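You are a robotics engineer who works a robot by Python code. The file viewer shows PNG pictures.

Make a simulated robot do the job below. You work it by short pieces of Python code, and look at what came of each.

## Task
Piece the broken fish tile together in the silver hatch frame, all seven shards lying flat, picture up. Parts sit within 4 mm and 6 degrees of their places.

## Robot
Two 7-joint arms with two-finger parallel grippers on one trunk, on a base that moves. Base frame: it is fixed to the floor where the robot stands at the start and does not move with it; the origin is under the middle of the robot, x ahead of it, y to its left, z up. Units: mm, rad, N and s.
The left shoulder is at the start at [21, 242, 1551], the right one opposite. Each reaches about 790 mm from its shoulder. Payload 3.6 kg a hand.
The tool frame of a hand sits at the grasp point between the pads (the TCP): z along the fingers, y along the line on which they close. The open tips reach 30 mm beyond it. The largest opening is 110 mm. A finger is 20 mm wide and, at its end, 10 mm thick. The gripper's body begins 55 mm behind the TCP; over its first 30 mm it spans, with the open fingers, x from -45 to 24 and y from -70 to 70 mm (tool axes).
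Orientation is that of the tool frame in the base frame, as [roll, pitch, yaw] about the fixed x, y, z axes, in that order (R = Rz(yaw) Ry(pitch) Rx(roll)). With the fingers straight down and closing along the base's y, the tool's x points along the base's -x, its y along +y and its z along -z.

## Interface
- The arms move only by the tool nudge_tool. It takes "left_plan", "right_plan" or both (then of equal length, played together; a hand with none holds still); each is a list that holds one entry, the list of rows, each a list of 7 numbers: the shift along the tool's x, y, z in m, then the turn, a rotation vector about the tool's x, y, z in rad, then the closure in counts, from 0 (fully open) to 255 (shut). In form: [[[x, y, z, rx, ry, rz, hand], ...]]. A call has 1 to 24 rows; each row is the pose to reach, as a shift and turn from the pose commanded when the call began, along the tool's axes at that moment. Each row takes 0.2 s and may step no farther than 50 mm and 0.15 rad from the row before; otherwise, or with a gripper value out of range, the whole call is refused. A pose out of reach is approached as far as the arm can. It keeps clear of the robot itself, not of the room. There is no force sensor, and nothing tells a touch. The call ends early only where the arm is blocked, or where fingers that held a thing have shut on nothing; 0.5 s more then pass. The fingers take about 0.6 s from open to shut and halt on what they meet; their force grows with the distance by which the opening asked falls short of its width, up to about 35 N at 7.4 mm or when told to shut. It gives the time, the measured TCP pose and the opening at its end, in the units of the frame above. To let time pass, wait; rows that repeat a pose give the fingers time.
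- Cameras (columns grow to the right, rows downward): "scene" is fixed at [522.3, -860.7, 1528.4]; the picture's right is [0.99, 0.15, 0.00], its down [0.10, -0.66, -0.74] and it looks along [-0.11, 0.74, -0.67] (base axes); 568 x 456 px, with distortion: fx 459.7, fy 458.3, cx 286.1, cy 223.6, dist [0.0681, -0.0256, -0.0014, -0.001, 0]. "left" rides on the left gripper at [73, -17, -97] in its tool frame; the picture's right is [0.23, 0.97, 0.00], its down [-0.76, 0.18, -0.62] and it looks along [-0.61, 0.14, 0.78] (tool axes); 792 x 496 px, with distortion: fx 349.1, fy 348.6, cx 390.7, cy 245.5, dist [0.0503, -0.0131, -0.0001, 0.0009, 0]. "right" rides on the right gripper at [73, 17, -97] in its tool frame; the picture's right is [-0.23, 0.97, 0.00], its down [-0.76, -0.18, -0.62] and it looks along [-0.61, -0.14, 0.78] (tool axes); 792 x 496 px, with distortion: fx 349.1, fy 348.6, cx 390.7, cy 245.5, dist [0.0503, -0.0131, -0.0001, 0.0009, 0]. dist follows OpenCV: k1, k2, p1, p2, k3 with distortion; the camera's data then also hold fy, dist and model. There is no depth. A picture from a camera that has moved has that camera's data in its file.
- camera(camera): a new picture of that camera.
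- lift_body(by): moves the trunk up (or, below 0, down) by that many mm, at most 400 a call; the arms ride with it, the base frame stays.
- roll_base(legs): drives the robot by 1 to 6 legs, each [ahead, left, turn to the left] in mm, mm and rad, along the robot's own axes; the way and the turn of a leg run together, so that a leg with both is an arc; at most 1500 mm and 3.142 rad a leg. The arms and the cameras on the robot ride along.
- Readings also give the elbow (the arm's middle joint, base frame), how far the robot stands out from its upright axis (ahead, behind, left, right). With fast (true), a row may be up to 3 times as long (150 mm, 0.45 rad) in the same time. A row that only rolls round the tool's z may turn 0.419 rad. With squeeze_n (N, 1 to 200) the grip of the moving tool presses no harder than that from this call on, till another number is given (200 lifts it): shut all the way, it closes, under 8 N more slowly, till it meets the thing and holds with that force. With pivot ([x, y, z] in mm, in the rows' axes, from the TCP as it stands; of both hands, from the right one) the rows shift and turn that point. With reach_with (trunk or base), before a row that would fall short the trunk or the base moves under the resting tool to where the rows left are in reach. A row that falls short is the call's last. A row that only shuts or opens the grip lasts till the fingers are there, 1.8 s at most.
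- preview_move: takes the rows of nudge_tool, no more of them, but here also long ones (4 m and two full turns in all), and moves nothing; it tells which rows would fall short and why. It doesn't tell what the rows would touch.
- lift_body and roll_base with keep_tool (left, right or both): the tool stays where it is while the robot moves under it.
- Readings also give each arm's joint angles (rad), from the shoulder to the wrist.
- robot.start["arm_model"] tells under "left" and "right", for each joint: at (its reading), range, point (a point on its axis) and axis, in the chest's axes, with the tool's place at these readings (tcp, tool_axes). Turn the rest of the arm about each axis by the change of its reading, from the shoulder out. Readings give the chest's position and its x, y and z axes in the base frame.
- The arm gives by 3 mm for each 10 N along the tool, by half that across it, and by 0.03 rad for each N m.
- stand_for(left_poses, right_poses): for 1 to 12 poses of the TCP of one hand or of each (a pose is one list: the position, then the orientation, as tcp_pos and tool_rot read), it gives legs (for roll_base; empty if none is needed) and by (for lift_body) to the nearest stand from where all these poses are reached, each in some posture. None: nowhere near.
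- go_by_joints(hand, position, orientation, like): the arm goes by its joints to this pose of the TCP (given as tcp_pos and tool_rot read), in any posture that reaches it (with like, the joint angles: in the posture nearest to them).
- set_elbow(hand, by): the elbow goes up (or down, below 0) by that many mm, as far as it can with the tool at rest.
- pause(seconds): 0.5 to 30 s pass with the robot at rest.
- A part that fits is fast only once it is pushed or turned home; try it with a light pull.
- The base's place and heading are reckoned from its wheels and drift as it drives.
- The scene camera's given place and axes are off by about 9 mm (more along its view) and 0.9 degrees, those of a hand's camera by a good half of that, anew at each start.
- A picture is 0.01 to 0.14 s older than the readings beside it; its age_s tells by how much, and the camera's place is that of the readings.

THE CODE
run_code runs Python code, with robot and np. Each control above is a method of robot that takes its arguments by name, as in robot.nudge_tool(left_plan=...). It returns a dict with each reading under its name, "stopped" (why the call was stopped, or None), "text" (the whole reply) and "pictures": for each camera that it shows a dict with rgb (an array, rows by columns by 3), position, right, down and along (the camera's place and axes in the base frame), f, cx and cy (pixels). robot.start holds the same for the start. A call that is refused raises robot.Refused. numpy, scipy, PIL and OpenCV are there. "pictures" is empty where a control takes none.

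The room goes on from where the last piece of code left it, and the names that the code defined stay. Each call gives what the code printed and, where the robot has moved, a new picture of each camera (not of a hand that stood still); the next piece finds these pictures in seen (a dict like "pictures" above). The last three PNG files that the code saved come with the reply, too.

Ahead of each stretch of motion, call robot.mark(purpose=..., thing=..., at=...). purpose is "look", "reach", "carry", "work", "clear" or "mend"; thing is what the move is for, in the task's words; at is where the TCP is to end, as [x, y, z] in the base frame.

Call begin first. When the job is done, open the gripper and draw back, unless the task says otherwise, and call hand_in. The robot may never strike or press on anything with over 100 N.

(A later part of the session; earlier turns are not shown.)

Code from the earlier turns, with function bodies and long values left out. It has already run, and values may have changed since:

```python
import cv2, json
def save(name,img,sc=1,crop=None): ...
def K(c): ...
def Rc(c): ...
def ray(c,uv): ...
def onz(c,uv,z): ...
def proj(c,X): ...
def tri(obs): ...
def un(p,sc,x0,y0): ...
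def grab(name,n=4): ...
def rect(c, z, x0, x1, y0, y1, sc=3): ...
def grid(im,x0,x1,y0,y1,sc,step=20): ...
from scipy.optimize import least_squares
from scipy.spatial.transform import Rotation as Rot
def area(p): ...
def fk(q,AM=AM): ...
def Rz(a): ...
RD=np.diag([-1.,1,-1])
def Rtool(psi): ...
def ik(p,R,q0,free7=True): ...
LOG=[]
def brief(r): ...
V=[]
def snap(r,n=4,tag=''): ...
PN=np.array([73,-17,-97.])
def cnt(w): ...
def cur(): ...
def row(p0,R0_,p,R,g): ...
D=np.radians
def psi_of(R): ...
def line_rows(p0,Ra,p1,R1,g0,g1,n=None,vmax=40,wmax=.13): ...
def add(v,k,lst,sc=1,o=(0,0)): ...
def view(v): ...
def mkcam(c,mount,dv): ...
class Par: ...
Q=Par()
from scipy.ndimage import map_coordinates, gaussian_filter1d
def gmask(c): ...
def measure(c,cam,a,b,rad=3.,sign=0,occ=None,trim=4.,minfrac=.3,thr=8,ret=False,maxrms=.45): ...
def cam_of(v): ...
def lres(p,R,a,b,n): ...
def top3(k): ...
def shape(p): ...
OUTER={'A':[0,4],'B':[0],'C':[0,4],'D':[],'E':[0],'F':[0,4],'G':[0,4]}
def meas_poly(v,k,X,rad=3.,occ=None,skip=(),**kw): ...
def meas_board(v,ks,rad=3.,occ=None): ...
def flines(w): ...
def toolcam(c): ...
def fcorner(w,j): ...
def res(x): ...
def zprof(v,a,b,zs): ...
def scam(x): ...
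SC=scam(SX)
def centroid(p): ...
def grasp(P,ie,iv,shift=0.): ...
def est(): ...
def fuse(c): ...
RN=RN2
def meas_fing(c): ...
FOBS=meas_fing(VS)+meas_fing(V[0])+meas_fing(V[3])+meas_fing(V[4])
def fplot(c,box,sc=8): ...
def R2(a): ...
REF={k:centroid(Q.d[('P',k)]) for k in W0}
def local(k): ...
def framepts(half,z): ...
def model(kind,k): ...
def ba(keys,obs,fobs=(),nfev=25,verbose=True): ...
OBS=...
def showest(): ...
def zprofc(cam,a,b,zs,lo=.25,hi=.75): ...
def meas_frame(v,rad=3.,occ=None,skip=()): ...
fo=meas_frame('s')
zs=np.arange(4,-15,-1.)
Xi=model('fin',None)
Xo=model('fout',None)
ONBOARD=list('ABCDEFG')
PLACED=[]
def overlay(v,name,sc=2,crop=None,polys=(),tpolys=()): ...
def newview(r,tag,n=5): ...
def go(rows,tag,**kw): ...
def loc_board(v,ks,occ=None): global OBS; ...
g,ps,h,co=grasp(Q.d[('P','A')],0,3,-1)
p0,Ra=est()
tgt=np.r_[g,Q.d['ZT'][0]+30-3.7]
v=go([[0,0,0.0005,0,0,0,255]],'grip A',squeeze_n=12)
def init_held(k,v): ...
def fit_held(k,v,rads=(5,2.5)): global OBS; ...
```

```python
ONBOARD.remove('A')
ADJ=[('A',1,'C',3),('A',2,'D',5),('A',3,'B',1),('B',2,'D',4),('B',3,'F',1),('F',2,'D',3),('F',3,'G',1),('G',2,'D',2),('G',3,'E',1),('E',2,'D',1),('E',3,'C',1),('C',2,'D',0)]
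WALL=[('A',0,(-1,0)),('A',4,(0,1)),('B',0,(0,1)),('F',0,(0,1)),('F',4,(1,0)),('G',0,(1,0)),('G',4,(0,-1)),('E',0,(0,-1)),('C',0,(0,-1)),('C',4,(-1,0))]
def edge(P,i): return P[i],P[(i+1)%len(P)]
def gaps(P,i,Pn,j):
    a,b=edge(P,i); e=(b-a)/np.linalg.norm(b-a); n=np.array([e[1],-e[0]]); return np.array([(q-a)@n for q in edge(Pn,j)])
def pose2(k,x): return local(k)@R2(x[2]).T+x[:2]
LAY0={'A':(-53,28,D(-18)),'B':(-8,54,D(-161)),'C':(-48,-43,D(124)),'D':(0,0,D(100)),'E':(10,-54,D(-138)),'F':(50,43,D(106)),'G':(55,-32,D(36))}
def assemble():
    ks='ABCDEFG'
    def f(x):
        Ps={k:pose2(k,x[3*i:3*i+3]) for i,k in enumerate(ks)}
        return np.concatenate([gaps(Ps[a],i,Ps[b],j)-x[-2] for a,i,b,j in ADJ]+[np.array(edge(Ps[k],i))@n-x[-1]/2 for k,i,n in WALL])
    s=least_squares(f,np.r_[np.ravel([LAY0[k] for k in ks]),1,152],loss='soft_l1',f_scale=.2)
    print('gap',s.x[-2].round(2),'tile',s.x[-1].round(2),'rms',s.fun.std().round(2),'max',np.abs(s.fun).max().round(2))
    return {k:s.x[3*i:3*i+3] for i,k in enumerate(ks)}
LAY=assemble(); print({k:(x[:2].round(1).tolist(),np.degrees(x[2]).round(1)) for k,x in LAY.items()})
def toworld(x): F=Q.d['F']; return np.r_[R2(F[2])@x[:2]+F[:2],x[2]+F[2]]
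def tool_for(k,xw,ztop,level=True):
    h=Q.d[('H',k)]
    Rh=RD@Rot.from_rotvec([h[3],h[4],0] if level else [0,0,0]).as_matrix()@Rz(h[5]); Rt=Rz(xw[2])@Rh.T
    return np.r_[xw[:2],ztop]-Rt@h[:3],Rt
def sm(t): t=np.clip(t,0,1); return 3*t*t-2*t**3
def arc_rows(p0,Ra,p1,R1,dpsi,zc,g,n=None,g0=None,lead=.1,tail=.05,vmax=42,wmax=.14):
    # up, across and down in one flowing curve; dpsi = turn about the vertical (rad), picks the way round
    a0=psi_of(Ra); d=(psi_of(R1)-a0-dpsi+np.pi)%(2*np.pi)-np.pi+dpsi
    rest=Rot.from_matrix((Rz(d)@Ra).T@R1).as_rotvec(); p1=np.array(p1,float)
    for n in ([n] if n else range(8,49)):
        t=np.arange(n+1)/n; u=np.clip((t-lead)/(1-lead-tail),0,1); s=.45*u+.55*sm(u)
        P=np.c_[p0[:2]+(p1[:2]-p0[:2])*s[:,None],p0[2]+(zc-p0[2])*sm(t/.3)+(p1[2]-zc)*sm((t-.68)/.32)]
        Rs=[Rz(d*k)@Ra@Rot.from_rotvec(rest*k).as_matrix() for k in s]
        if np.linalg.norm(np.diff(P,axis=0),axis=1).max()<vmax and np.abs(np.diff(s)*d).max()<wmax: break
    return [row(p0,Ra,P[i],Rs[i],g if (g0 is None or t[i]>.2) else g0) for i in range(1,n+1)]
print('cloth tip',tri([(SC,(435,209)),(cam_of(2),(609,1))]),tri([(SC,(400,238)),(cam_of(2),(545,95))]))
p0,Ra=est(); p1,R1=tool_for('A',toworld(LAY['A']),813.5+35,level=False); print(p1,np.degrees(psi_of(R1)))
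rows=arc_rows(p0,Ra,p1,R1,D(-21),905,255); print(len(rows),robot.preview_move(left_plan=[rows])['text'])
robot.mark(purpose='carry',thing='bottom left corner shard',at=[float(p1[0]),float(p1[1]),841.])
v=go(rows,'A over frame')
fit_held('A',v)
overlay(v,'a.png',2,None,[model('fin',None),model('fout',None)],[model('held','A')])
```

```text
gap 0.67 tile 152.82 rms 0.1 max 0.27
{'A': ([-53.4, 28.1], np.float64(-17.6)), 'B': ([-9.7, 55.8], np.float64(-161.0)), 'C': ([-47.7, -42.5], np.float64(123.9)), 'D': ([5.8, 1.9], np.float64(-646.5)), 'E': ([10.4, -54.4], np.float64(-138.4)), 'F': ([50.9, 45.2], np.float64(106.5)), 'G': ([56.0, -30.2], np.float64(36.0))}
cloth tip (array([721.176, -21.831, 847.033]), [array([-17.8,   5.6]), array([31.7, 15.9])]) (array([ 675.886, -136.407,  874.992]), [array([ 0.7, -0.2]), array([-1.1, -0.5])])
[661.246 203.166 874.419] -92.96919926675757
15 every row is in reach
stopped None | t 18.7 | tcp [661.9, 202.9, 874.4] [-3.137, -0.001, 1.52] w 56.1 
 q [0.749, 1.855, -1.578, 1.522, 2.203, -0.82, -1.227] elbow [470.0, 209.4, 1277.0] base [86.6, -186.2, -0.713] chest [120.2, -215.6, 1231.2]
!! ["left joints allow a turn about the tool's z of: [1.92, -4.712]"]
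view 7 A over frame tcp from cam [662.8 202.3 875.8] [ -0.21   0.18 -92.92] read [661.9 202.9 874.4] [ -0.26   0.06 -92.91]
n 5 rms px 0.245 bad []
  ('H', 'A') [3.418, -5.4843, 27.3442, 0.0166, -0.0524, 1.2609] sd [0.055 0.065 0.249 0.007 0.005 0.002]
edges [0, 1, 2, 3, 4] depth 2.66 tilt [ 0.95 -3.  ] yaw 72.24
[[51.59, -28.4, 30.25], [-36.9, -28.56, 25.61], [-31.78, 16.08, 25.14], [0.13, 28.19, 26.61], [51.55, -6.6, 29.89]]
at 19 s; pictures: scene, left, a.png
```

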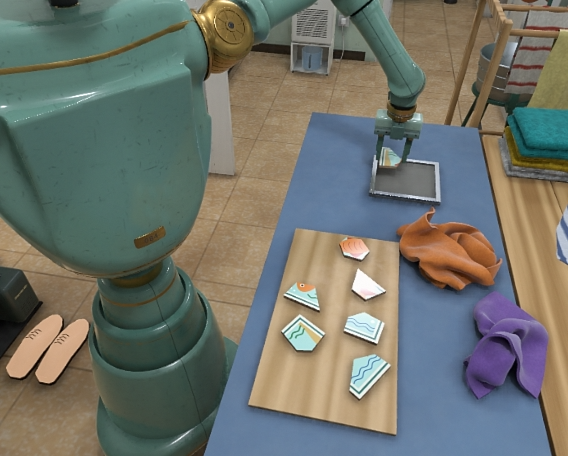

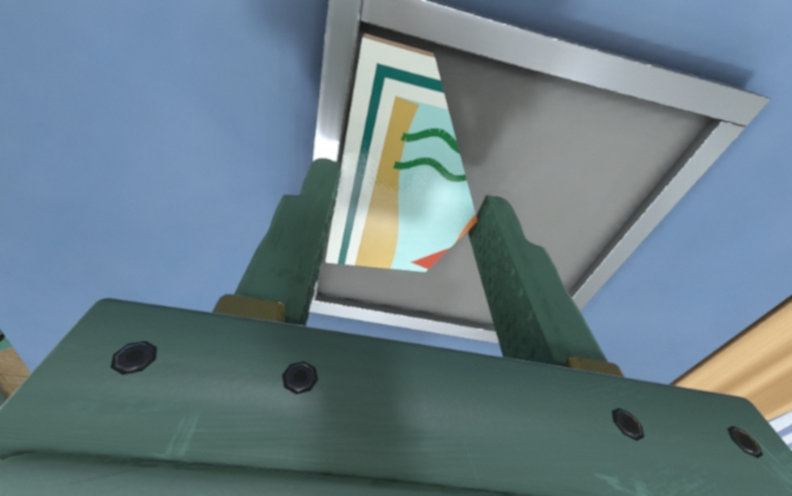

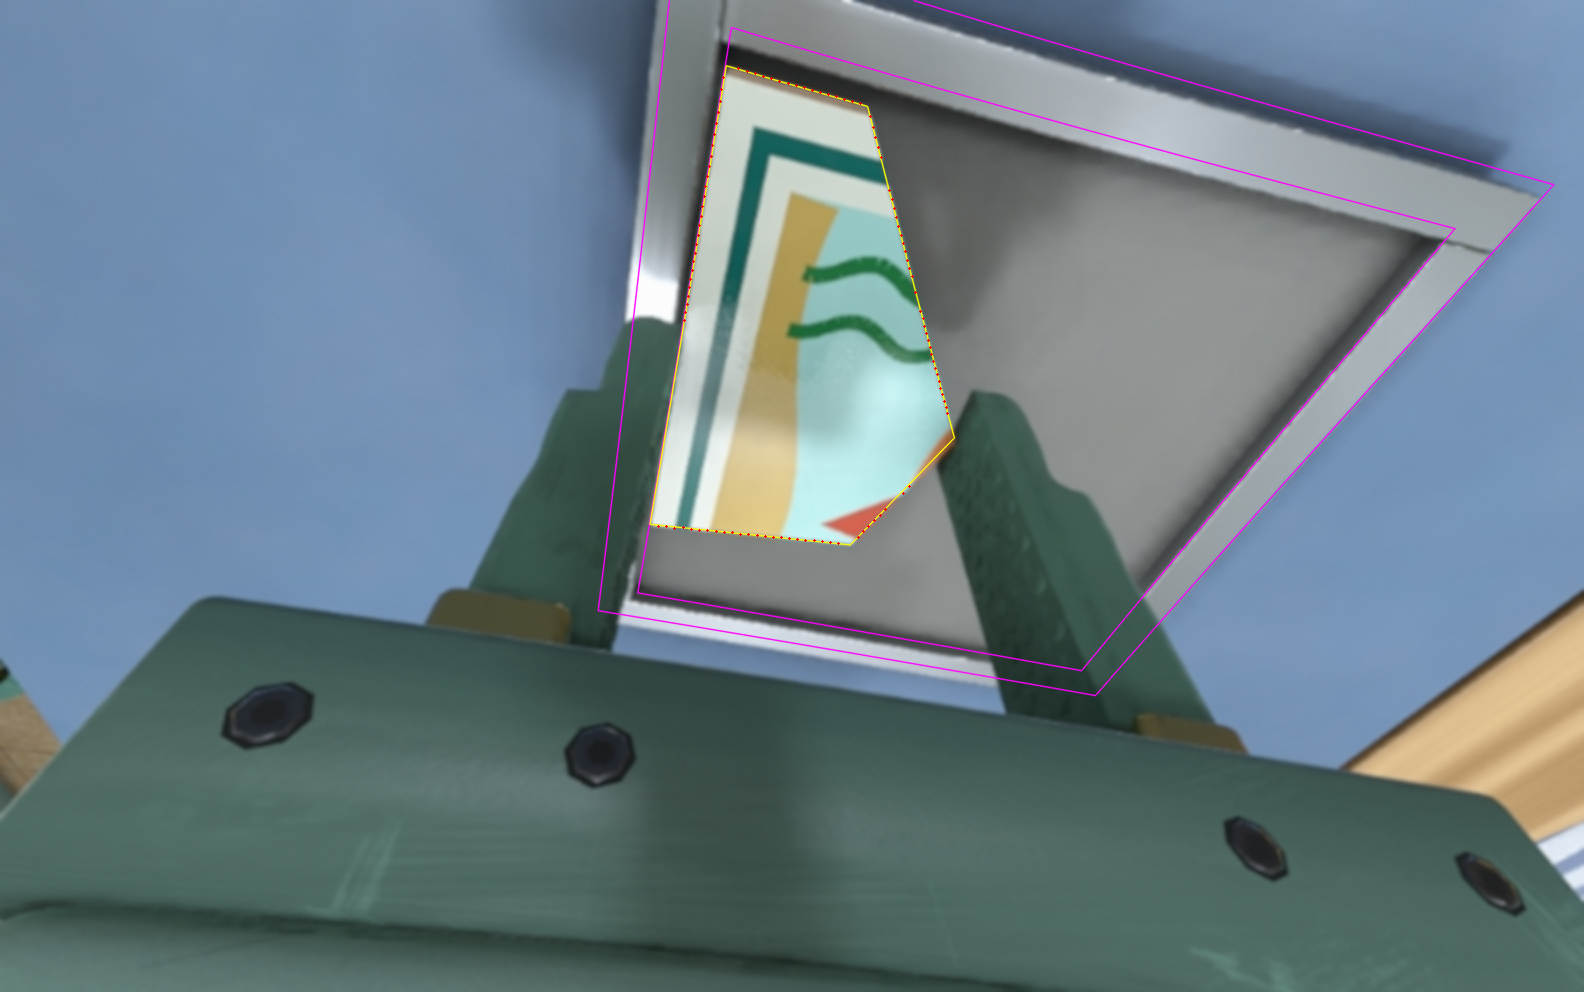

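```python
Q.add('stripe',[6.0,8.8],[2,2]); Q.add('drop',[7.4,5.0,11.],[2,2,3])
def seg(X,i,ins=None,dr=None):
    a,b=X[i],X[(i+1)%len(X)]
    if ins is None and dr is None: return a,b
    u=X[1]-X[0];w=X[2]-X[1]; up=np.array([u[1]*w[2]-u[2]*w[1],u[2]*w[0]-u[0]*w[2],u[0]*w[1]-u[1]*w[0]]); up/=np.sqrt(up@up); e=(b-a)/np.sqrt((b-a)@(b-a))
    d=np.array([up[1]*e[2]-up[2]*e[1],up[2]*e[0]-up[0]*e[2],up[0]*e[1]-up[1]*e[0]])*Q.d['stripe'][ins] if ins is not None else -up*Q.d['drop'][dr]
    return a+d,b+d
def ba(keys,obs,fobs=(),nfev=25,verbose=True):
    vs=sorted({o['v'] for o in obs},key=str); ms=list({(o['kind'],o['k']) for o in obs})
    sk=[(o['kind'],o['k'],o['i'],o.get('ins'),o.get('dr')) for o in obs]; us=list(set(sk)); si=np.array([us.index(k) for k in sk])
    vi=np.array([len(vs) if o['kind']=='held' else vs.index(o['v']) for o in obs])
    Nn=np.array([o['n'] for o in obs]); sg=np.array([o['sig'] for o in obs]); bs=np.array([o.get('bs',1.) for o in obs])
    PT=np.array([view(v)['pt'] for v in vs]); RT=np.array([view(v)['Rt'] for v in vs])
    def f(x):
        Q.unpack(x,keys); m=Q.d['mount']; Rm=RN@Rot.from_rotvec(m[3:]).as_matrix(); pm=PN+m[:3]
        dv=np.array([Q.d[('dv',v)] for v in vs]); Rt=Rot.from_rotvec(dv[:,3:]).as_matrix()@RT
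        Pc=np.vstack([PT+dv[:,:3]+Rt@pm,pm])[vi]; Rs=np.concatenate([Rt@Rm,Rm[None]])[vi]
        X={m_:model(*m_) for m_ in ms}; AB=np.array([seg(X[k[:2]],*k[2:]) for k in us])[si]
        l=np.einsum('ni,nij->nj',np.cross(AB[:,0]-Pc,AB[:,1]-Pc),Rs)
        rr=np.einsum('nkj,nj->nk',Nn,l)/np.hypot(l[:,0],l[:,1])[:,None]*349-Q.d['bias'][0]*bs[:,None]
        out=[(rr/sg[:,None]).ravel(),Q.prior(keys)]
        for o in fobs:
            Ln=flines(o['w'])[o['j']]; out.append(lres(pm,Rm,Ln[0],Ln[1],o['n'])/[.3,.2,.6,.25,.4,.4][o['j']])
        f.rr=rr; return np.concatenate(out)
    s=least_squares(f,Q.pack(keys),loss='soft_l1',f_scale=1.5,x_scale='jac',max_nfev=nfev); f(s.x)
    for o,r_ in zip(obs,f.rr): o['res']=r_
    sd=np.sqrt(np.abs(np.diag(np.linalg.pinv(s.jac.T@s.jac,rcond=1e-15,hermitian=True)))); i=0
    if verbose:
        print('n',len(obs),'rms px',np.sqrt(np.mean(f.rr**2)).round(3),'bad',[(o['v'],o['kind'],o['k'],o['i'],o.get('ins'),o.get('dr'),o['res'].round(1).tolist()) for o in obs if np.abs(o['res']).max()>.8])
        for k in keys:
            n=Q.d[k].size
            if k[0]!='P' and (verbose==2 or k[0]!='dv' or k[1]==len(V)-1): print(' ',k,Q.d[k].round(4).tolist(),'sd',sd[i:i+n].round(3))
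            i+=n
    return s
def inside(X,p,m):
    up=np.cross(X[1]-X[0],X[2]-X[1]); up/=np.linalg.norm(up); e=np.roll(X,-1,0)-X; e/=np.linalg.norm(e,axis=1,keepdims=True); n=np.cross(up,e)
    return (np.einsum('pij,ij->pi',p[:,None,:]-X[None],n)>m).all(1)
def meas_stripe(v,k,X,rad=2.5,occ=None,**kw):
    cam=cam_of(v); out=[]
    for i in OUTER[k]:
        m0=np.mean(seg(X,i,0),0);m1=np.mean(seg(X,i,1),0); a,b=seg(X,i,0); u=proj(cam,[m0,m0+(b-a)*.01,m1]); t=u[1]-u[0];t/=np.linalg.norm(t); wpx=abs(t[0]*(u[2]-u[0])[1]-t[1]*(u[2]-u[0])[0])
        if wpx<3.2: continue
        for ins in (0,1):
            a,b=seg(X,i,ins); pts=np.linspace(a,b,100); ok=inside(X,pts,1.5)
            if len(OUTER[k])==2: ok&=np.linalg.norm(pts-(a if i==0 else b),axis=1)>9.5
            pts=pts[ok]; m=measure(view(v),cam,pts[0],pts[-1],rad,1 if ins==0 else -1,occ,trim=2)
            if m: m.update(v=v,k=k,i=i,ins=ins,bs=-1. if ins==0 else 1.,**kw); out.append(m)
    return out
X=model('held','A')
Q.d[('H','A')]=np.array([2.862,-5.2873,25.9188,-0.0014,0.0053,1.2604])
def heldw(k,v): cm=cam_of(v); return model('held',k)@cm['Rt'].T+cm['pt']
ob=meas_stripe(6,'A',heldw('A',6),5,kind='held'); print([(o['i'],o['ins'],round(o['off'],2)) for o in ob]); ba(['stripe'],ob)
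OBS=[o for o in OBS if o['v']!=7 and o['k']!='G']+ob
for v in (0,1,2): OBS+=meas_board(v,'G')
for v in ('s',0,3,4,5):
    for k in 'ABCEFG': OBS+=meas_stripe(v,k,top3(k),2,kind='top')
def meas_held(k,v,rad=1.6):
    X=heldw(k,v); ob=meas_poly(v,k[0],X,rad,kind='held')+meas_stripe(v,k[0],X,max(rad,2.5),kind='held')
    for o in ob: o['k']=k
    return ob
def fit_held(k,v,rads=(1.6,)):
    global OBS
    for it,rad in enumerate(rads):
        ob=meas_held(k,v,rad)
        if it==0: print('offs',[(o['i'],o.get('ins'),round(o['off'],1)) for o in ob])
        ba([('H',k)],ob,verbose=it==len(rads)-1)
    OBS=[o for o in OBS if not(o['v']==v and o['kind']=='held')]+ob
    x=Q.d[('H',k)]; print('depth',round(30-x[2],2),'tilt',np.degrees(x[3:5]).round(2),'yaw',np.degrees(x[5]).round(2))
fit_held('A',7)
def occmask(v,polys,dil=5):
    cam=cam_of(v); m=np.zeros((496,792),np.uint8)
    for X in polys:
        Xd=np.concatenate([np.linspace(X[i],X[(i+1)%len(X)],8) for i in range(len(X))]); Xd=np.vstack([Xd,Xd-[0,0,7.5]]); q=(Xd-cam['position'])@Rc(cam)
        ok=(q[:,2]>10)&(np.hypot(q[:,0],q[:,1])<1.7*q[:,2])
        if ok.sum()>2: cv2.fillConvexPoly(m,cv2.convexHull(np.round(proj(cam,Xd[ok])).astype(np.int32)),1)
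    return cv2.dilate(m,cv2.getStructuringElement(cv2.MORPH_ELLIPSE,(2*dil+1,2*dil+1))) if dil else m
c7=cam_of(7)
pts=onz(c7,[un(p,2,0,0) for p in [(720,42),(1441,239),(631,599),(1540,197)]],811); print(pts,model('fin',None))
Q.d['F'][:2]+=(pts[:3,:2]-model('fin',None)[[3,2,0],:2]).mean(0)
fo7=meas_frame(7,3,occmask(7,[heldw('A',7)],3)); print([(o['kind'],o['i'],round(o['off'],1),len(o['E'])) for o in fo7])
OBS+=fo+fo7
Q.sig['ZT']=np.array([50.])
s=ba([k for k in Q.d],OBS,FOBS,verbose=2)
save('b.png',V[7]['rgb'],4,(300,0,580,350))
overlay(7,'a.png',3,(290,0,792,360),[model('fin',None),model('fout',None),model('fin',None)-[0,0,5]],[model('held','A'),model('held','A')+[0,0,7.4]])
```

```text
[(0, 0, 1.55), (0, 1, 0.73), (4, 0, 2.09), (4, 1, 0.94)]
n 4 rms px 0.059 bad []
  stripe [5.3731, 8.5947] sd [0.03  0.031]
offs [(0, None, 0.3), (1, None, 0.2), (2, None, 0.2), (3, None, 0.2), (4, None, 0.3), (0, 0, -0.1), (0, 1, 0.2), (4, 0, -0.0), (4, 1, 0.4)]
n 9 rms px 0.077 bad []
  ('H', 'A') [2.9093, -5.3129, 25.8602, 0.0001, 0.0054, 1.2602] sd [0.056 0.028 0.169 0.004 0.003 0.001]
depth 4.14 tilt [0.01 0.31] yaw 72.2
[[633.134 254.156 811.   ]
 [788.348 245.899 811.   ]
 [624.596  98.788 811.   ]
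 [801.022 256.702 811.   ]] [[626.39  102.259 811.   ]
 [780.911  93.834 811.   ]
 [789.336 248.354 811.   ]
 [634.815 256.779 811.   ]]
[('fin', 0, 1.4, 83), ('fin', 1, 2.1, 80), ('fin', 2, 1.6, 115), ('fin', 3, 0.9, 13), ('fout', 0, 1.8, 85), ('fout', 1, 2.1, 84), ('fout', 2, 1.2, 90), ('fout', 3, 1.4, 39)]
n 219 rms px 0.122 bad [('s', 'top', 'A', 2, None, None, [-0.1, -1.6])]
  mount [-3.7132, -6.2444, 6.4364, 0.0, -0.0002, -0.01] sd [0.221 0.155 0.355 0.001 0.001 0.001]
  ('dv', 0) [0.4839, 0.3188, -0.4214, 0.0, -0.0005, -0.0013] sd [0.363 0.323 0.324 0.001 0.001 0.001]
  ('dv', 1) [-0.4366, 0.2866, 0.3549, 0.0005, 0.0003, -0.0005] sd [0.358 0.324 0.32  0.001 0.001 0.001]
  ('dv', 2) [-0.0425, -0.1001, 0.1123, -0.0006, -0.0002, -0.0002] sd [0.363 0.366 0.364 0.001 0.001 0.001]
  ('dv', 3) [0.2106, -0.0341, -0.0222, -0.0007, 0.0004, 0.0008] sd [0.245 0.226 0.244 0.001 0.001 0.001]
  ('dv', 's') [-6.9033, 7.0526, 0.285, 0.0005, 0.0002, 0.0143] sd [0.607 0.735 0.44  0.001 0.001 0.001]
  ZT [816.4337] sd [0.493]
  bias [0.2218] sd [0.034]
  fing [9.6506, 0.8046] sd [0.087 0.151]
  ('dv', 4) [-0.1071, -0.1847, 0.6381, -0.0001, 0.0008, 0.0002] sd [0.239 0.224 0.283 0.001 0.001 0.001]
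  F [705.4623, 174.0356, -0.056, 813.8698] sd [0.547 0.428 0.002 0.654]
  Fs [153.5924, 176.3853] sd [0.331 0.377]
  ('dv', 5) [0.6395, -0.841, -0.7165, 0.0002, 0.0003, 0.0002] sd [0.243 0.227 0.299 0.001 0.001 0.001]
  ('dv', 6) [-0.5747, 0.0701, -0.2786, -0.0002, 0.0003, 0.0] sd [0.265 0.239 0.302 0.001 0.001 0.001]
  ('H', 'A') [2.9565, -5.3291, 25.6212, -0.0003, 0.0072, 1.2608] sd [0.23  0.242 0.39  0.004 0.003 0.001]
  ('dv', 7) [-0.1105, 0.187, -0.0446, 0.0005, -0.0004, 0.0001] sd [0.472 0.453 0.422 0.001 0.001 0.001]
  stripe [5.3415, 8.5722] sd [0.036 0.025]
  drop [7.4, 5.0, 11.0] sd [2. 2. 3.]
at 19 s; pictures: b.png, a.png
```

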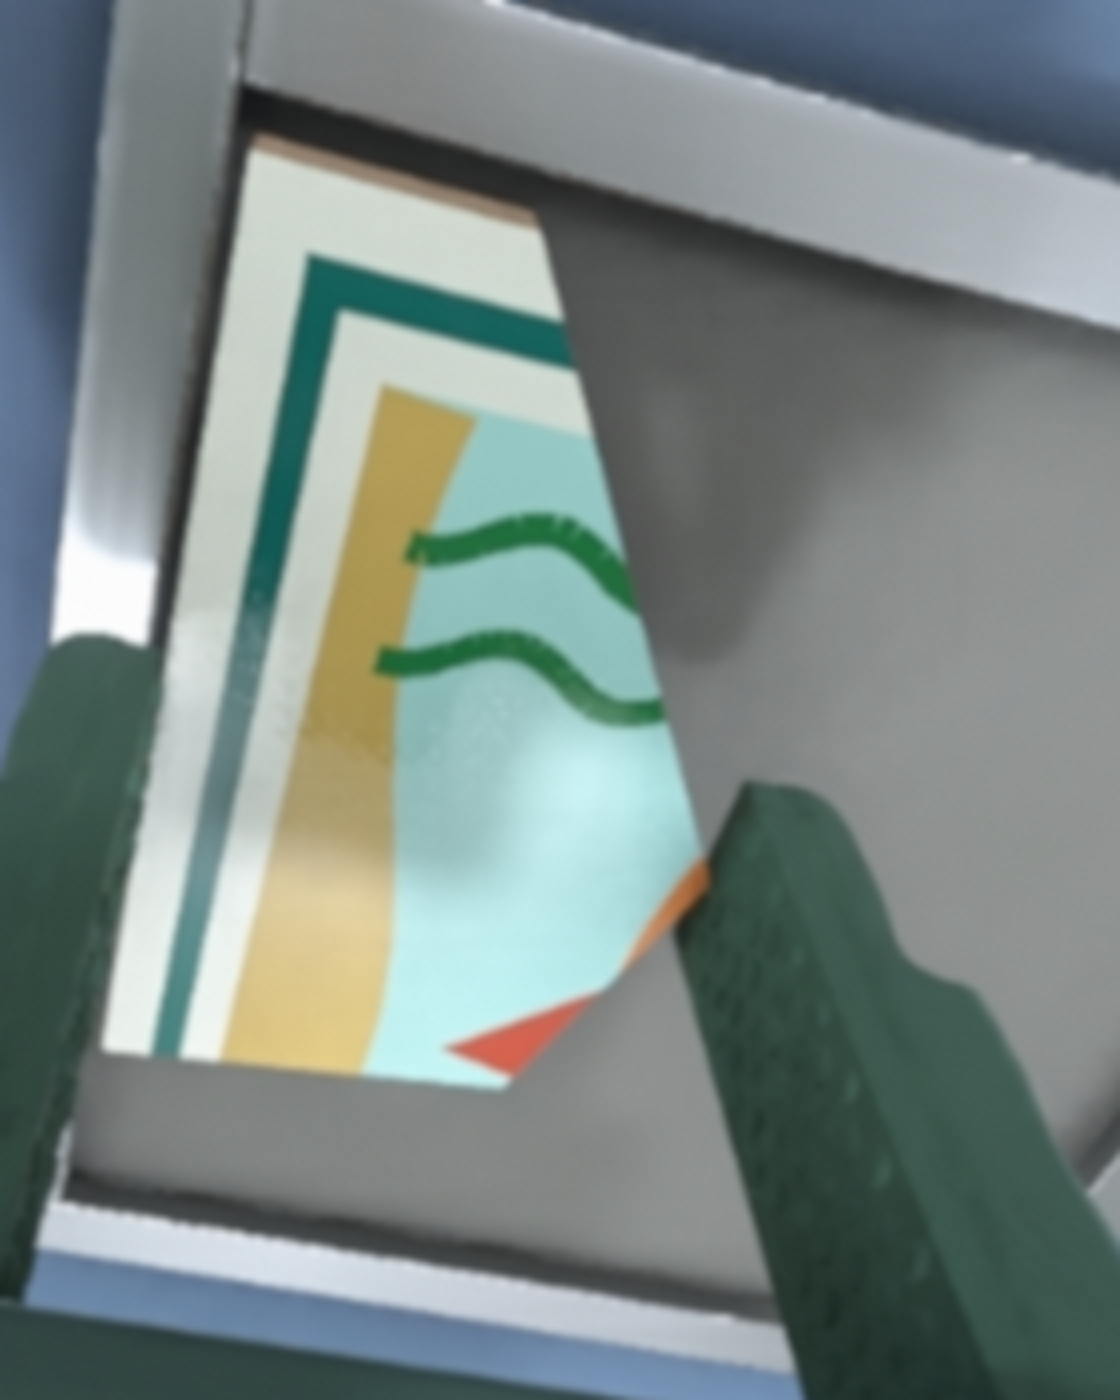

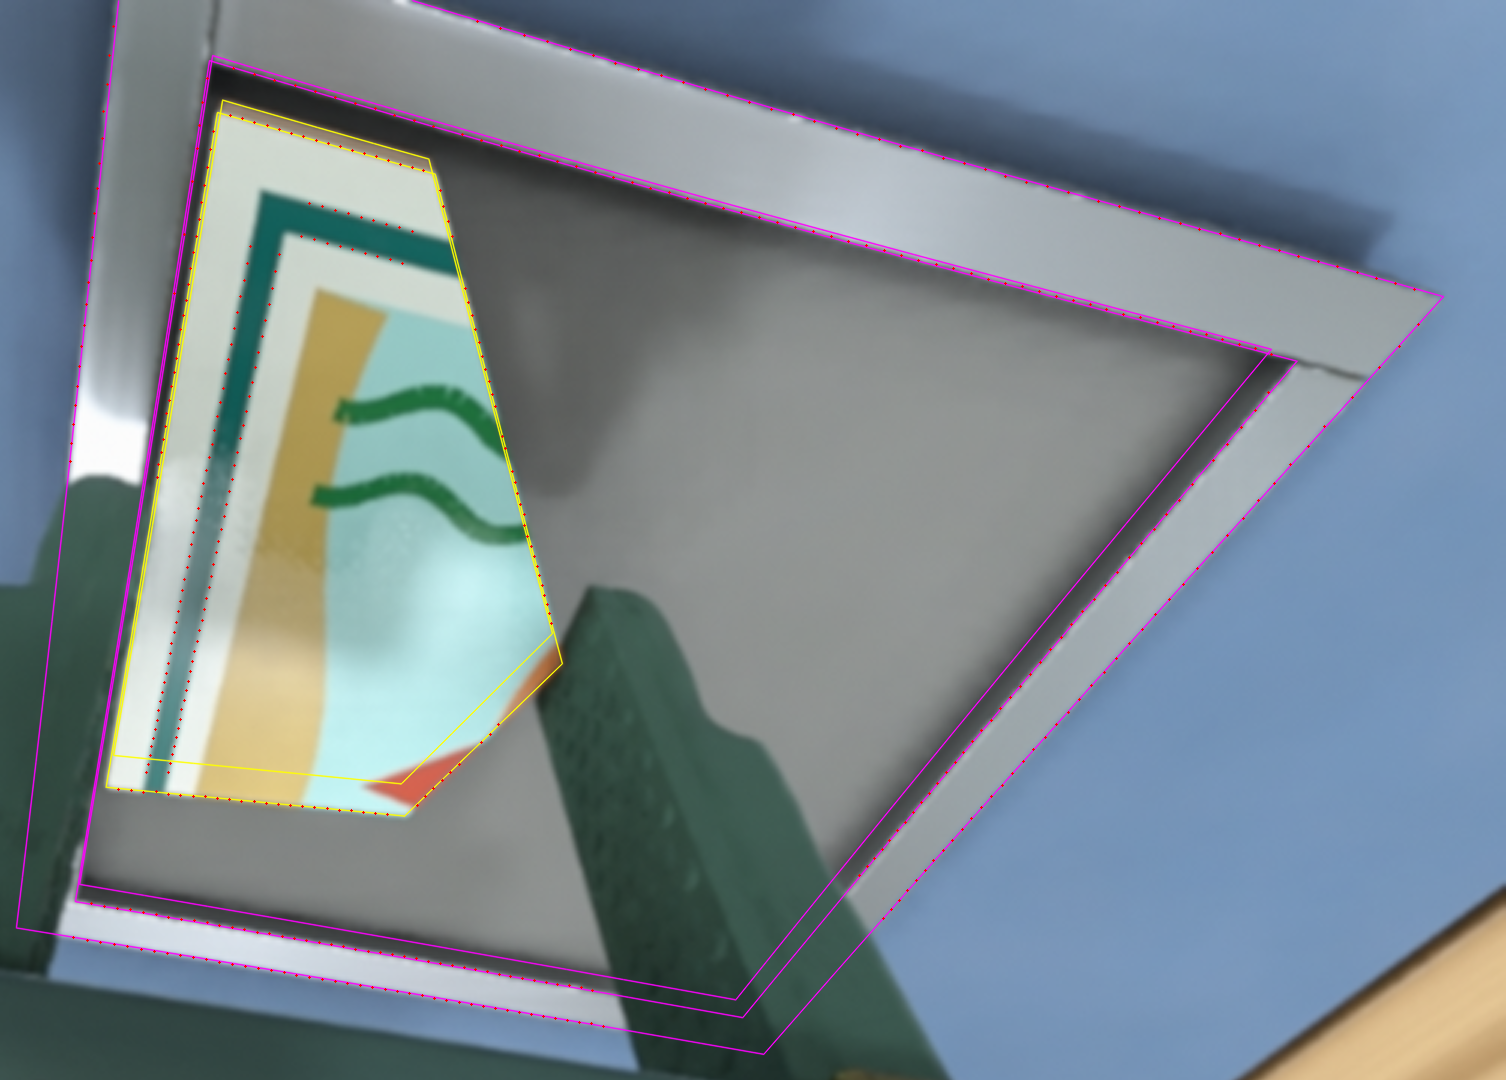

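```python
LAY0['D']=(5.8,1.9,D(73.5)); LAY=assemble()
def toframe(P): F=Q.d['F']; return (P[:,:2]-F[:2])@R2(F[2])
def allgaps(k,Pf,others):
    out={}
    for kk,i,n in WALL:
        if kk==k: out['wall%d'%i]=Q.d['Fs'][0]/2-np.array(edge(Pf,i))@n
    for a,i,b,j in ADJ:
        if b==k: a,i,b,j=b,j,a,i
        if a==k and b in others: out[b]=gaps(others[b],j,Pf,i)
    return out
def placedP(): return {k[0]:toframe(model('placed',k)) for k in PLACED}
def report(k,v=None):
    v=len(V)-1 if v is None else v; X=heldw(k,v); cm=cam_of(v); zr=Q.d['F'][3]
    print('gaps',{a:b.round(2).tolist() for a,b in allgaps(k[0],toframe(X),placedP()).items()})
    w=view(v)['w']/2; T=np.array([[x,s*(w+y),30] for s in (-1,1) for x in (-10,10) for y in (0,8)])@cm['Rt'].T+cm['pt']
    print('bottom above rim',(X[:,2]-Q.d['drop'][0]-zr).round(2),'tips above rim',(T[:4,2].min()-zr).round(2),(T[4:,2].min()-zr).round(2))
def corner_pose(k,c):
    s=least_squares(lambda x:np.concatenate([g-c for a,g in allgaps(k,pose2(k,x),{}).items()]),LAY[k]); return s.x
report('A')
p0,Ra=est(); p1,R1=tool_for('A',toworld(corner_pose('A',1.2)),Q.d['F'][3]+7.4+3); print(p1,Rot.from_matrix(R1@RD.T).as_euler('zyx',degrees=True))
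v=go(line_rows(p0,Ra,p1,R1,255,255,n=4),'A low')
def loc_frame(v,held=None,rads=(4,2),extra=()):
    global OBS
    for it,rad in enumerate(rads):
        hp=[heldw(held,v)] if held else []
        ob=meas_frame(v,rad,occmask(v,hp+[model('placed',k) for k in PLACED],3))
        oc=occmask(v,hp,4) if held else None
        for k in PLACED:
            X=model('placed',k); o2=meas_poly(v,k[0],X,min(rad,2.5),oc,kind='placed')+meas_stripe(v,k[0],X,rad,oc,kind='placed')
            for o in o2: o['k']=k
            ob+=o2
        ba([('dv',v),*extra],ob,verbose=it==len(rads)-1)
    OBS=[o for o in OBS if not(o['v']==v and o['kind'] in('fin','fout','placed'))]+ob
fit_held('A',v); loc_frame(v,'A'); showest(); report('A')
overlay(v,'a.png',3,(290,0,792,360),[model('fin',None),model('fout',None)],[model('held','A')])
```

```text
gap 0.79 tile 152.54 rms 0.13 max 0.5
gaps {'wall0': [3.56, 3.74], 'wall4': [-0.62, -0.57]}
bottom above rim [28.76 27.9  27.77 28.03 28.67] tips above rim 31.27 31.03
[659.595 201.33  849.913] [-93.027   0.005  -0.413]
stopped None | t 19.8 | tcp [660.0, 200.4, 849.1] [-3.139, 0.007, 1.51] w 56.1 
 q [0.745, 1.796, -1.63, 1.482, 2.21, -0.749, -1.276] elbow [473.1, 206.2, 1263.0] base [86.7, -186.2, -0.713] chest [120.2, -215.5, 1231.2]
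!! ["left joints allow a turn about the tool's z of: [1.745, -4.712]"]
view 8 A low tcp from cam [659.5 200.  848.3] [ -0.04  -0.33 -93.25] read [660.  200.4 849.1] [ -0.15  -0.4  -93.48]
offs [(0, None, 0.4), (1, None, 0.2), (2, None, 0.3), (3, None, 0.4), (4, None, 0.3), (0, 0, -0.2), (0, 1, 0.2), (4, 0, -0.1), (4, 1, 0.4)]
n 9 rms px 0.071 bad []
  ('H', 'A') [3.0427, -5.3307, 25.4583, -0.0005, 0.0089, 1.2614] sd [0.055 0.028 0.164 0.004 0.003 0.001]
depth 4.54 tilt [-0.03  0.51] yaw 72.27
n 6 rms px 0.346 bad []
  ('dv', 8) [0.1506, 0.7296, 0.5698, 0.0007, -0.0002, 0.0011] sd [0.08  0.067 0.142 0.001 0.001 0.001]
est [659.92 200.93 849.27] [-93.3    0.1   -0.32]
gaps {'wall0': [1.72, 1.35], 'wall4': [1.42, 1.33]}
bottom above rim [2.74 2.45 2.38 2.46 2.7 ] tips above rim 5.39 5.3
at 20 s; pictures: scene, left, a.png
```

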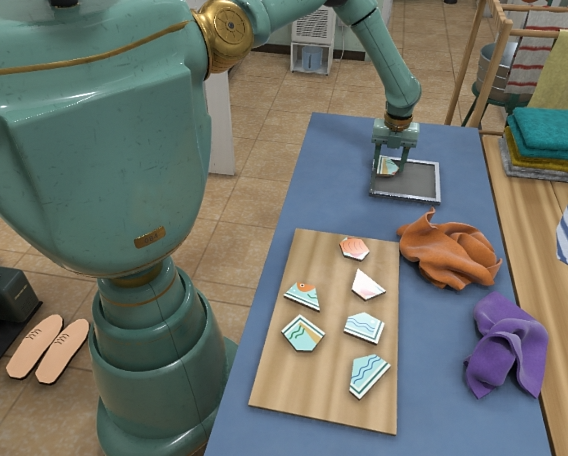

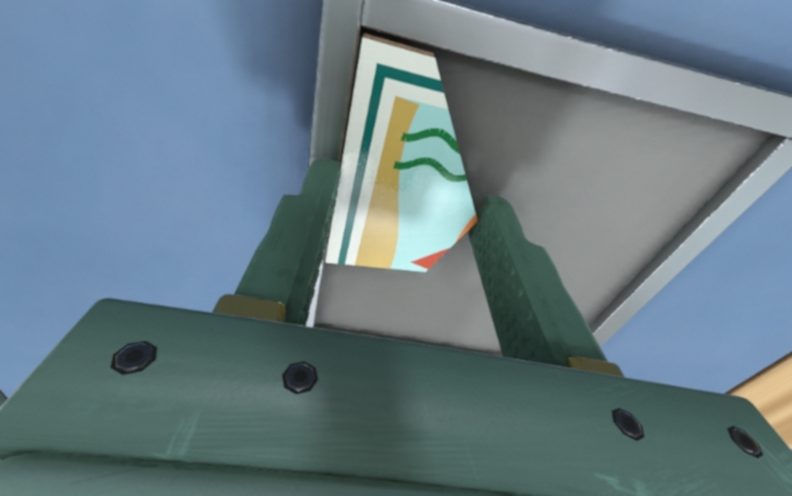

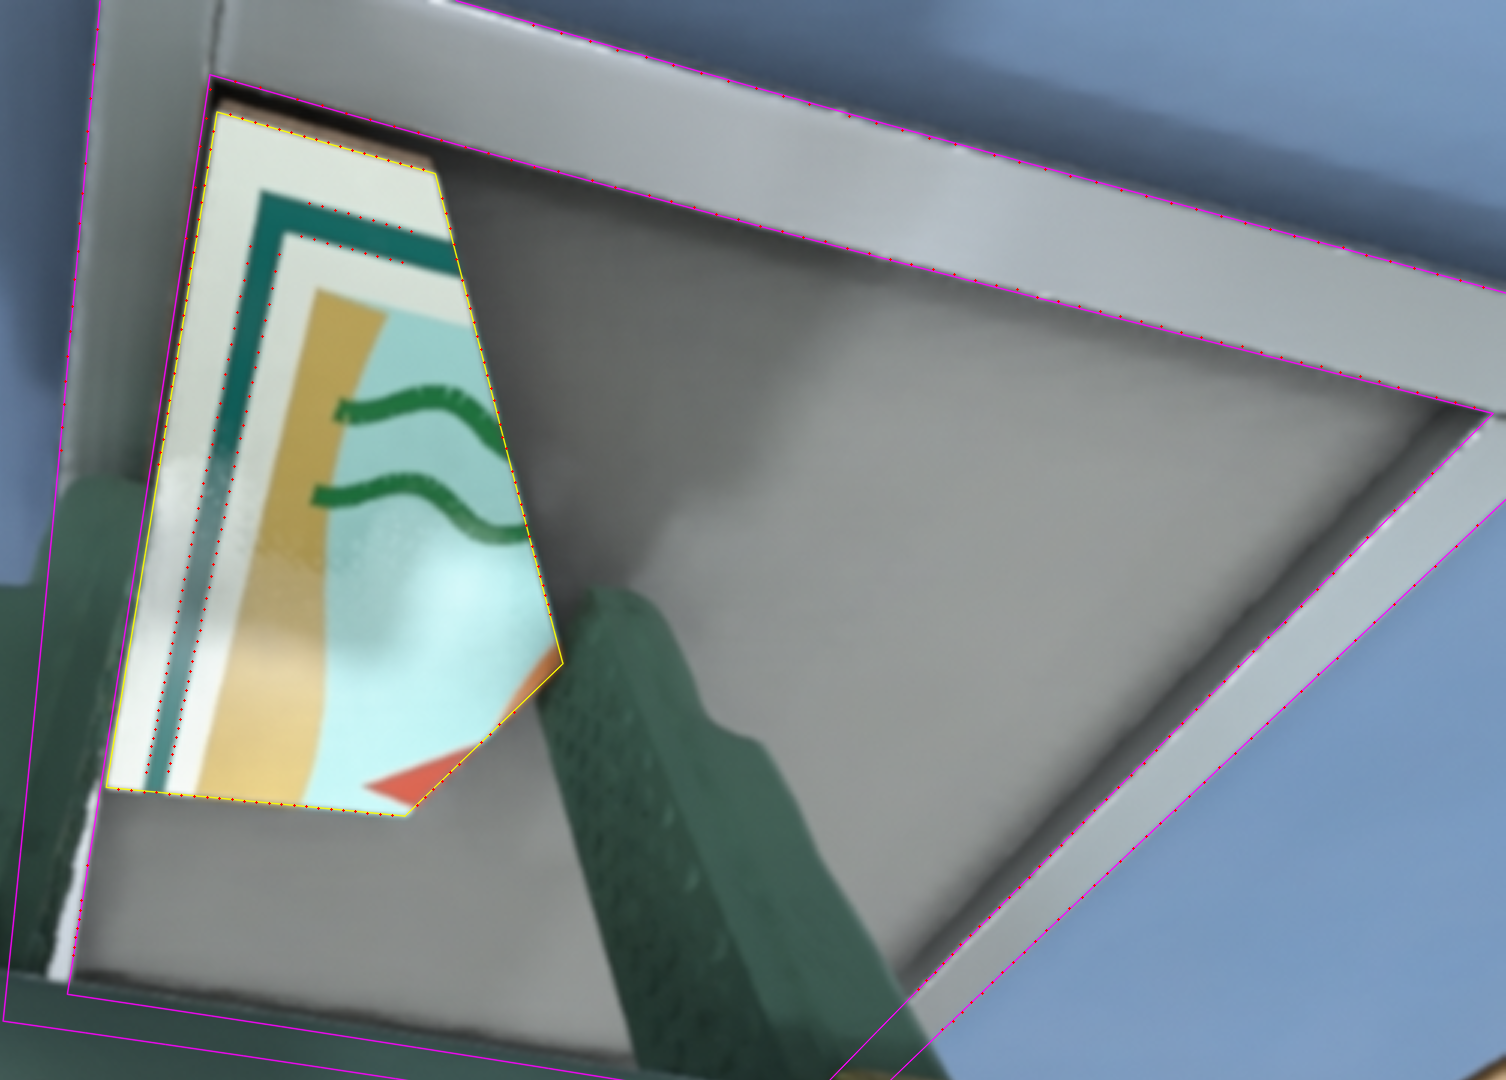

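```python
def tipz_top(k,zabove): return zabove+30-Q.d[('H',k)][2]    # top height of the shard when the tips are at zabove
p0,Ra=est(); zt=tipz_top('A',Q.d['F'][3]+0.5)
pa,R1=tool_for('A',toworld(corner_pose('A',1.3)),zt); pb,R1=tool_for('A',toworld(corner_pose('A',-0.2)),zt)
rows=[row(p0,Ra,(p0+2*pa)/3,R1,255),row(p0,Ra,pa,R1,255),row(p0,Ra,(pa+pb)/2,R1,255),row(p0,Ra,pb,R1,255)]
print(pb,Rot.from_matrix(R1@RD.T).as_euler('zyx',degrees=True))
v=go(rows,'A in')
fit_held('A',v); loc_frame(v,'A'); showest(); report('A')
overlay(v,'a.png',3,(290,0,792,360),[model('fin',None),model('fout',None)],[model('held','A')])
```

```text
[658.268 202.76  844.399] [-93.063  -0.001  -0.513]
stopped None | t 20.9 | tcp [658.5, 203.3, 845.3] [3.14, 0.015, 1.521] w 56.1 
 q [0.75, 1.792, -1.653, 1.471, 2.238, -0.731, -1.307] elbow [478.5, 203.5, 1259.2] base [86.7, -186.2, -0.713] chest [120.3, -215.9, 1231.3]
!! ["left joints allow a turn about the tool's z of: [1.745, -4.712]"]
view 9 A in tcp from cam [659.  202.7 844.2] [  0.11  -0.89 -92.91] read [658.5 203.3 845.3] [  0.09  -0.86 -92.85]
offs [(0, None, 0.1), (1, None, 0.2), (2, None, 0.3), (3, None, 0.3), (4, None, 0.3), (0, 0, -0.2), (0, 1, 0.1), (4, 0, -0.3), (4, 1, 0.3)]
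n 9 rms px 0.067 bad []
  ('H', 'A') [3.0263, -5.3055, 25.5118, -0.0011, 0.0075, 1.2609] sd [0.056 0.029 0.167 0.004 0.003 0.001]
depth 4.49 tilt [-0.06  0.43] yaw 72.24
n 6 rms px 0.272 bad [(9, 'fin', None, 2, None, None, [0.8, 0.2])]
  ('dv', 9) [-0.205, -0.7082, 0.5384, 0.0003, 0.0003, -0.0001] sd [0.066 0.058 0.145 0.001 0.001 0.001]
est [658.53 202.3  845.28] [-92.89  -0.04  -0.86]
gaps {'wall0': [0.01, 0.23], 'wall4': [0.43, 0.49]}
bottom above rim [-1.92 -1.26 -1.28 -1.52 -1.91] tips above rim 1.21 1.3
at 21 s; pictures: scene, left, a.png
```

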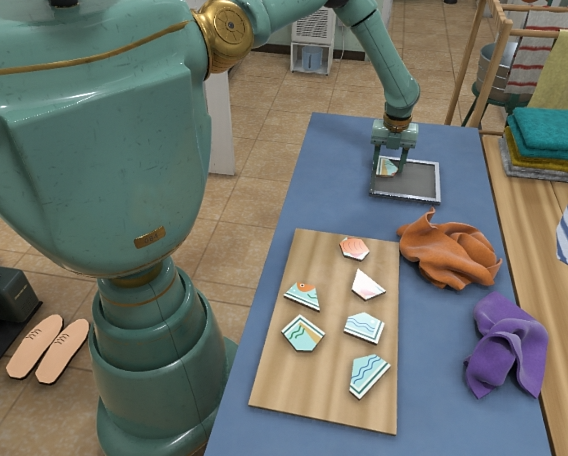

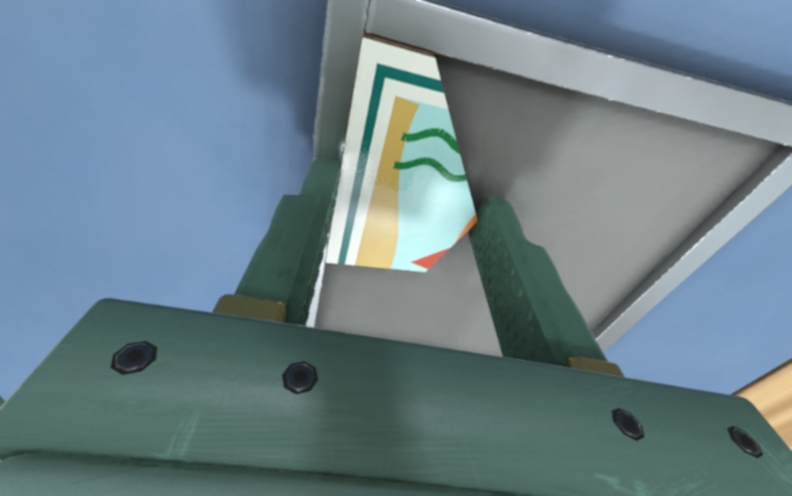

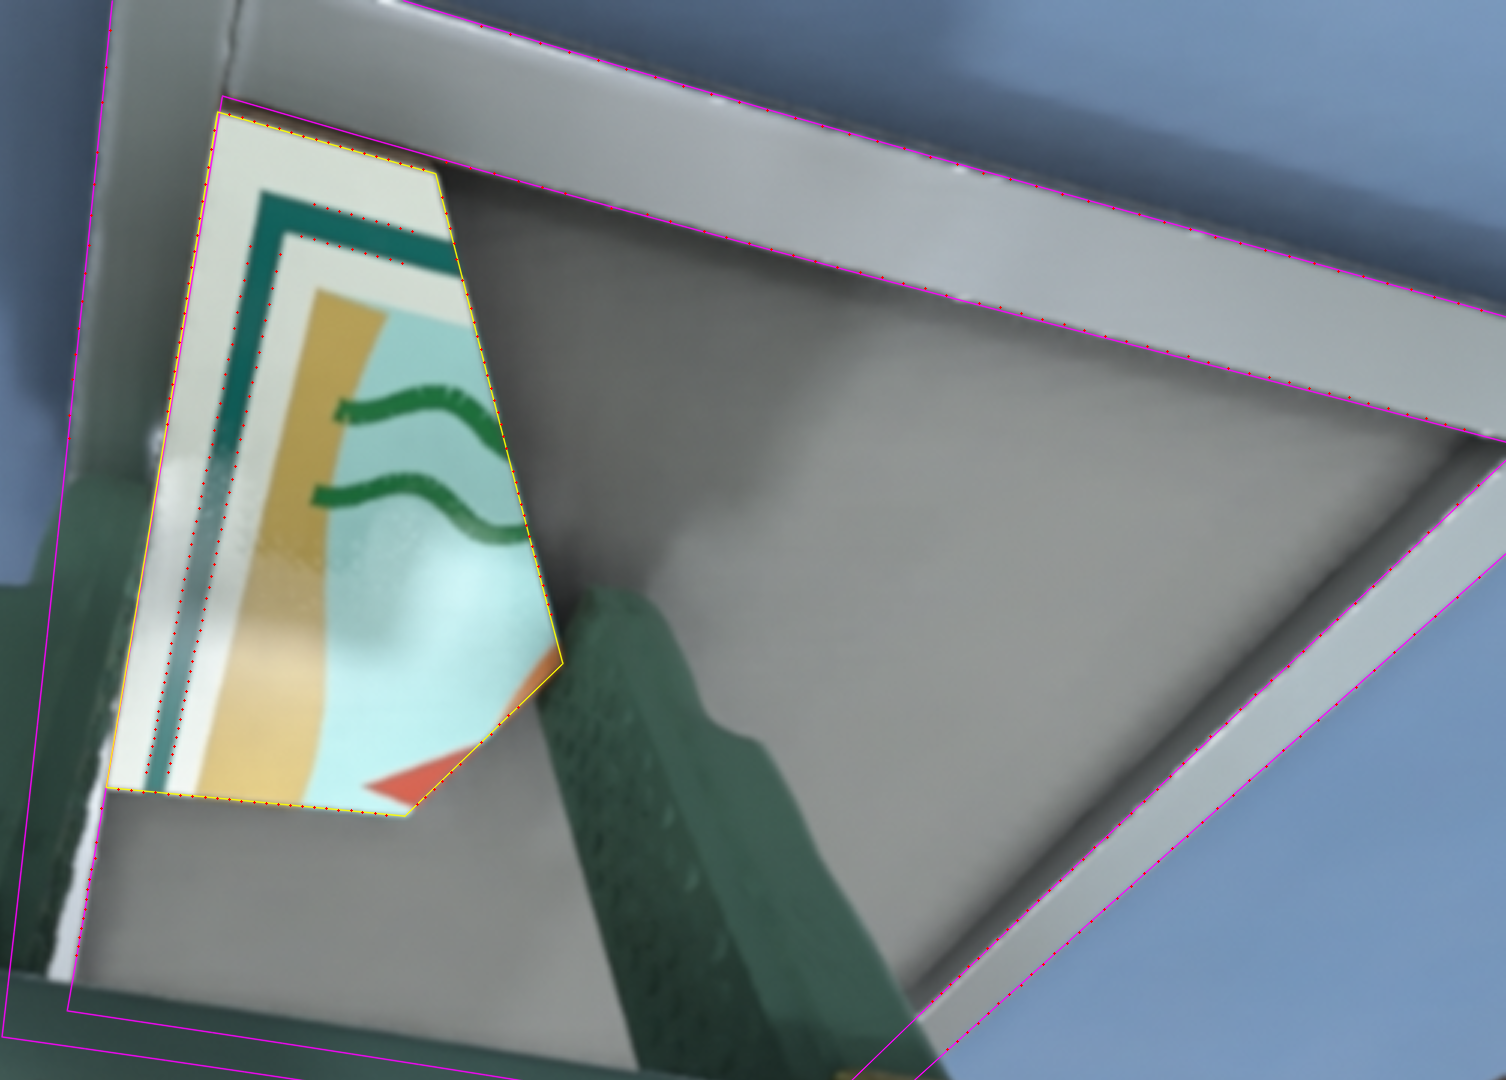

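```python
robot.mark(purpose='clear',thing='bottom left corner shard',at=[658.5,202.3,844.4])
v=go([[0,0,.0009,0,0,0,255],[0,0,.0009,0,0,0,cnt(65)]],'A released')
Q.add('ZP',[816.3],[5])
def set_placed(k,vh):
    X=heldw(k,vh); s=least_squares(lambda x:(pose2(k[0],x)-X[:,:2]).ravel(),toworld(LAY[k[0]])); Q.add(('L',k),s.x,[5,5,.1]); PLACED.append(k)
def report_placed():
    P=placedP()
    for k in P: print(k,{a:b.round(2).tolist() for a,b in allgaps(k,P[k],P).items()})
set_placed('A',v-1); loc_frame(v,None,(4,2),[('L','A'),'ZP']); showest(); report_placed()
overlay(v,'a.png',3,(290,0,792,360),[model('fin',None),model('fout',None),model('placed','A')])
```

```text
stopped None | t 21.6 | tcp [657.3, 202.9, 845.4] [-3.14, 0.013, 1.52] w 65.1 
 q [0.75, 1.791, -1.655, 1.468, 2.243, -0.733, -1.309] elbow [474.4, 204.5, 1259.6] base [86.6, -186.2, -0.713] chest [118.9, -217.2, 1231.7]
!! ["left joints allow a turn about the tool's z of: [1.745, -4.712]"]
view 10 A released tcp from cam [657.9 202.5 845.4] [ -0.13  -0.77 -92.84] read [657.3 202.9 845.4] [ -0.09  -0.74 -92.91]
n 15 rms px 0.207 bad []
  ('dv', 10) [-0.3663, 0.846, 0.0452, -0.0004, 0.0007, -0.0001] sd [0.068 0.056 0.148 0.001 0.001 0.001]
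  ('L', 'A') [653.6051, 205.5158, -0.3613] sd [0.055 0.062 0.001]
  ZP [817.8602] sd [0.17]
est [657.23 203.53 845.47] [-92.88   0.19  -0.77]
A {'wall0': [0.24, 0.38], 'wall4': [0.11, 0.15]}
at 22 s; pictures: scene, left, a.png
```

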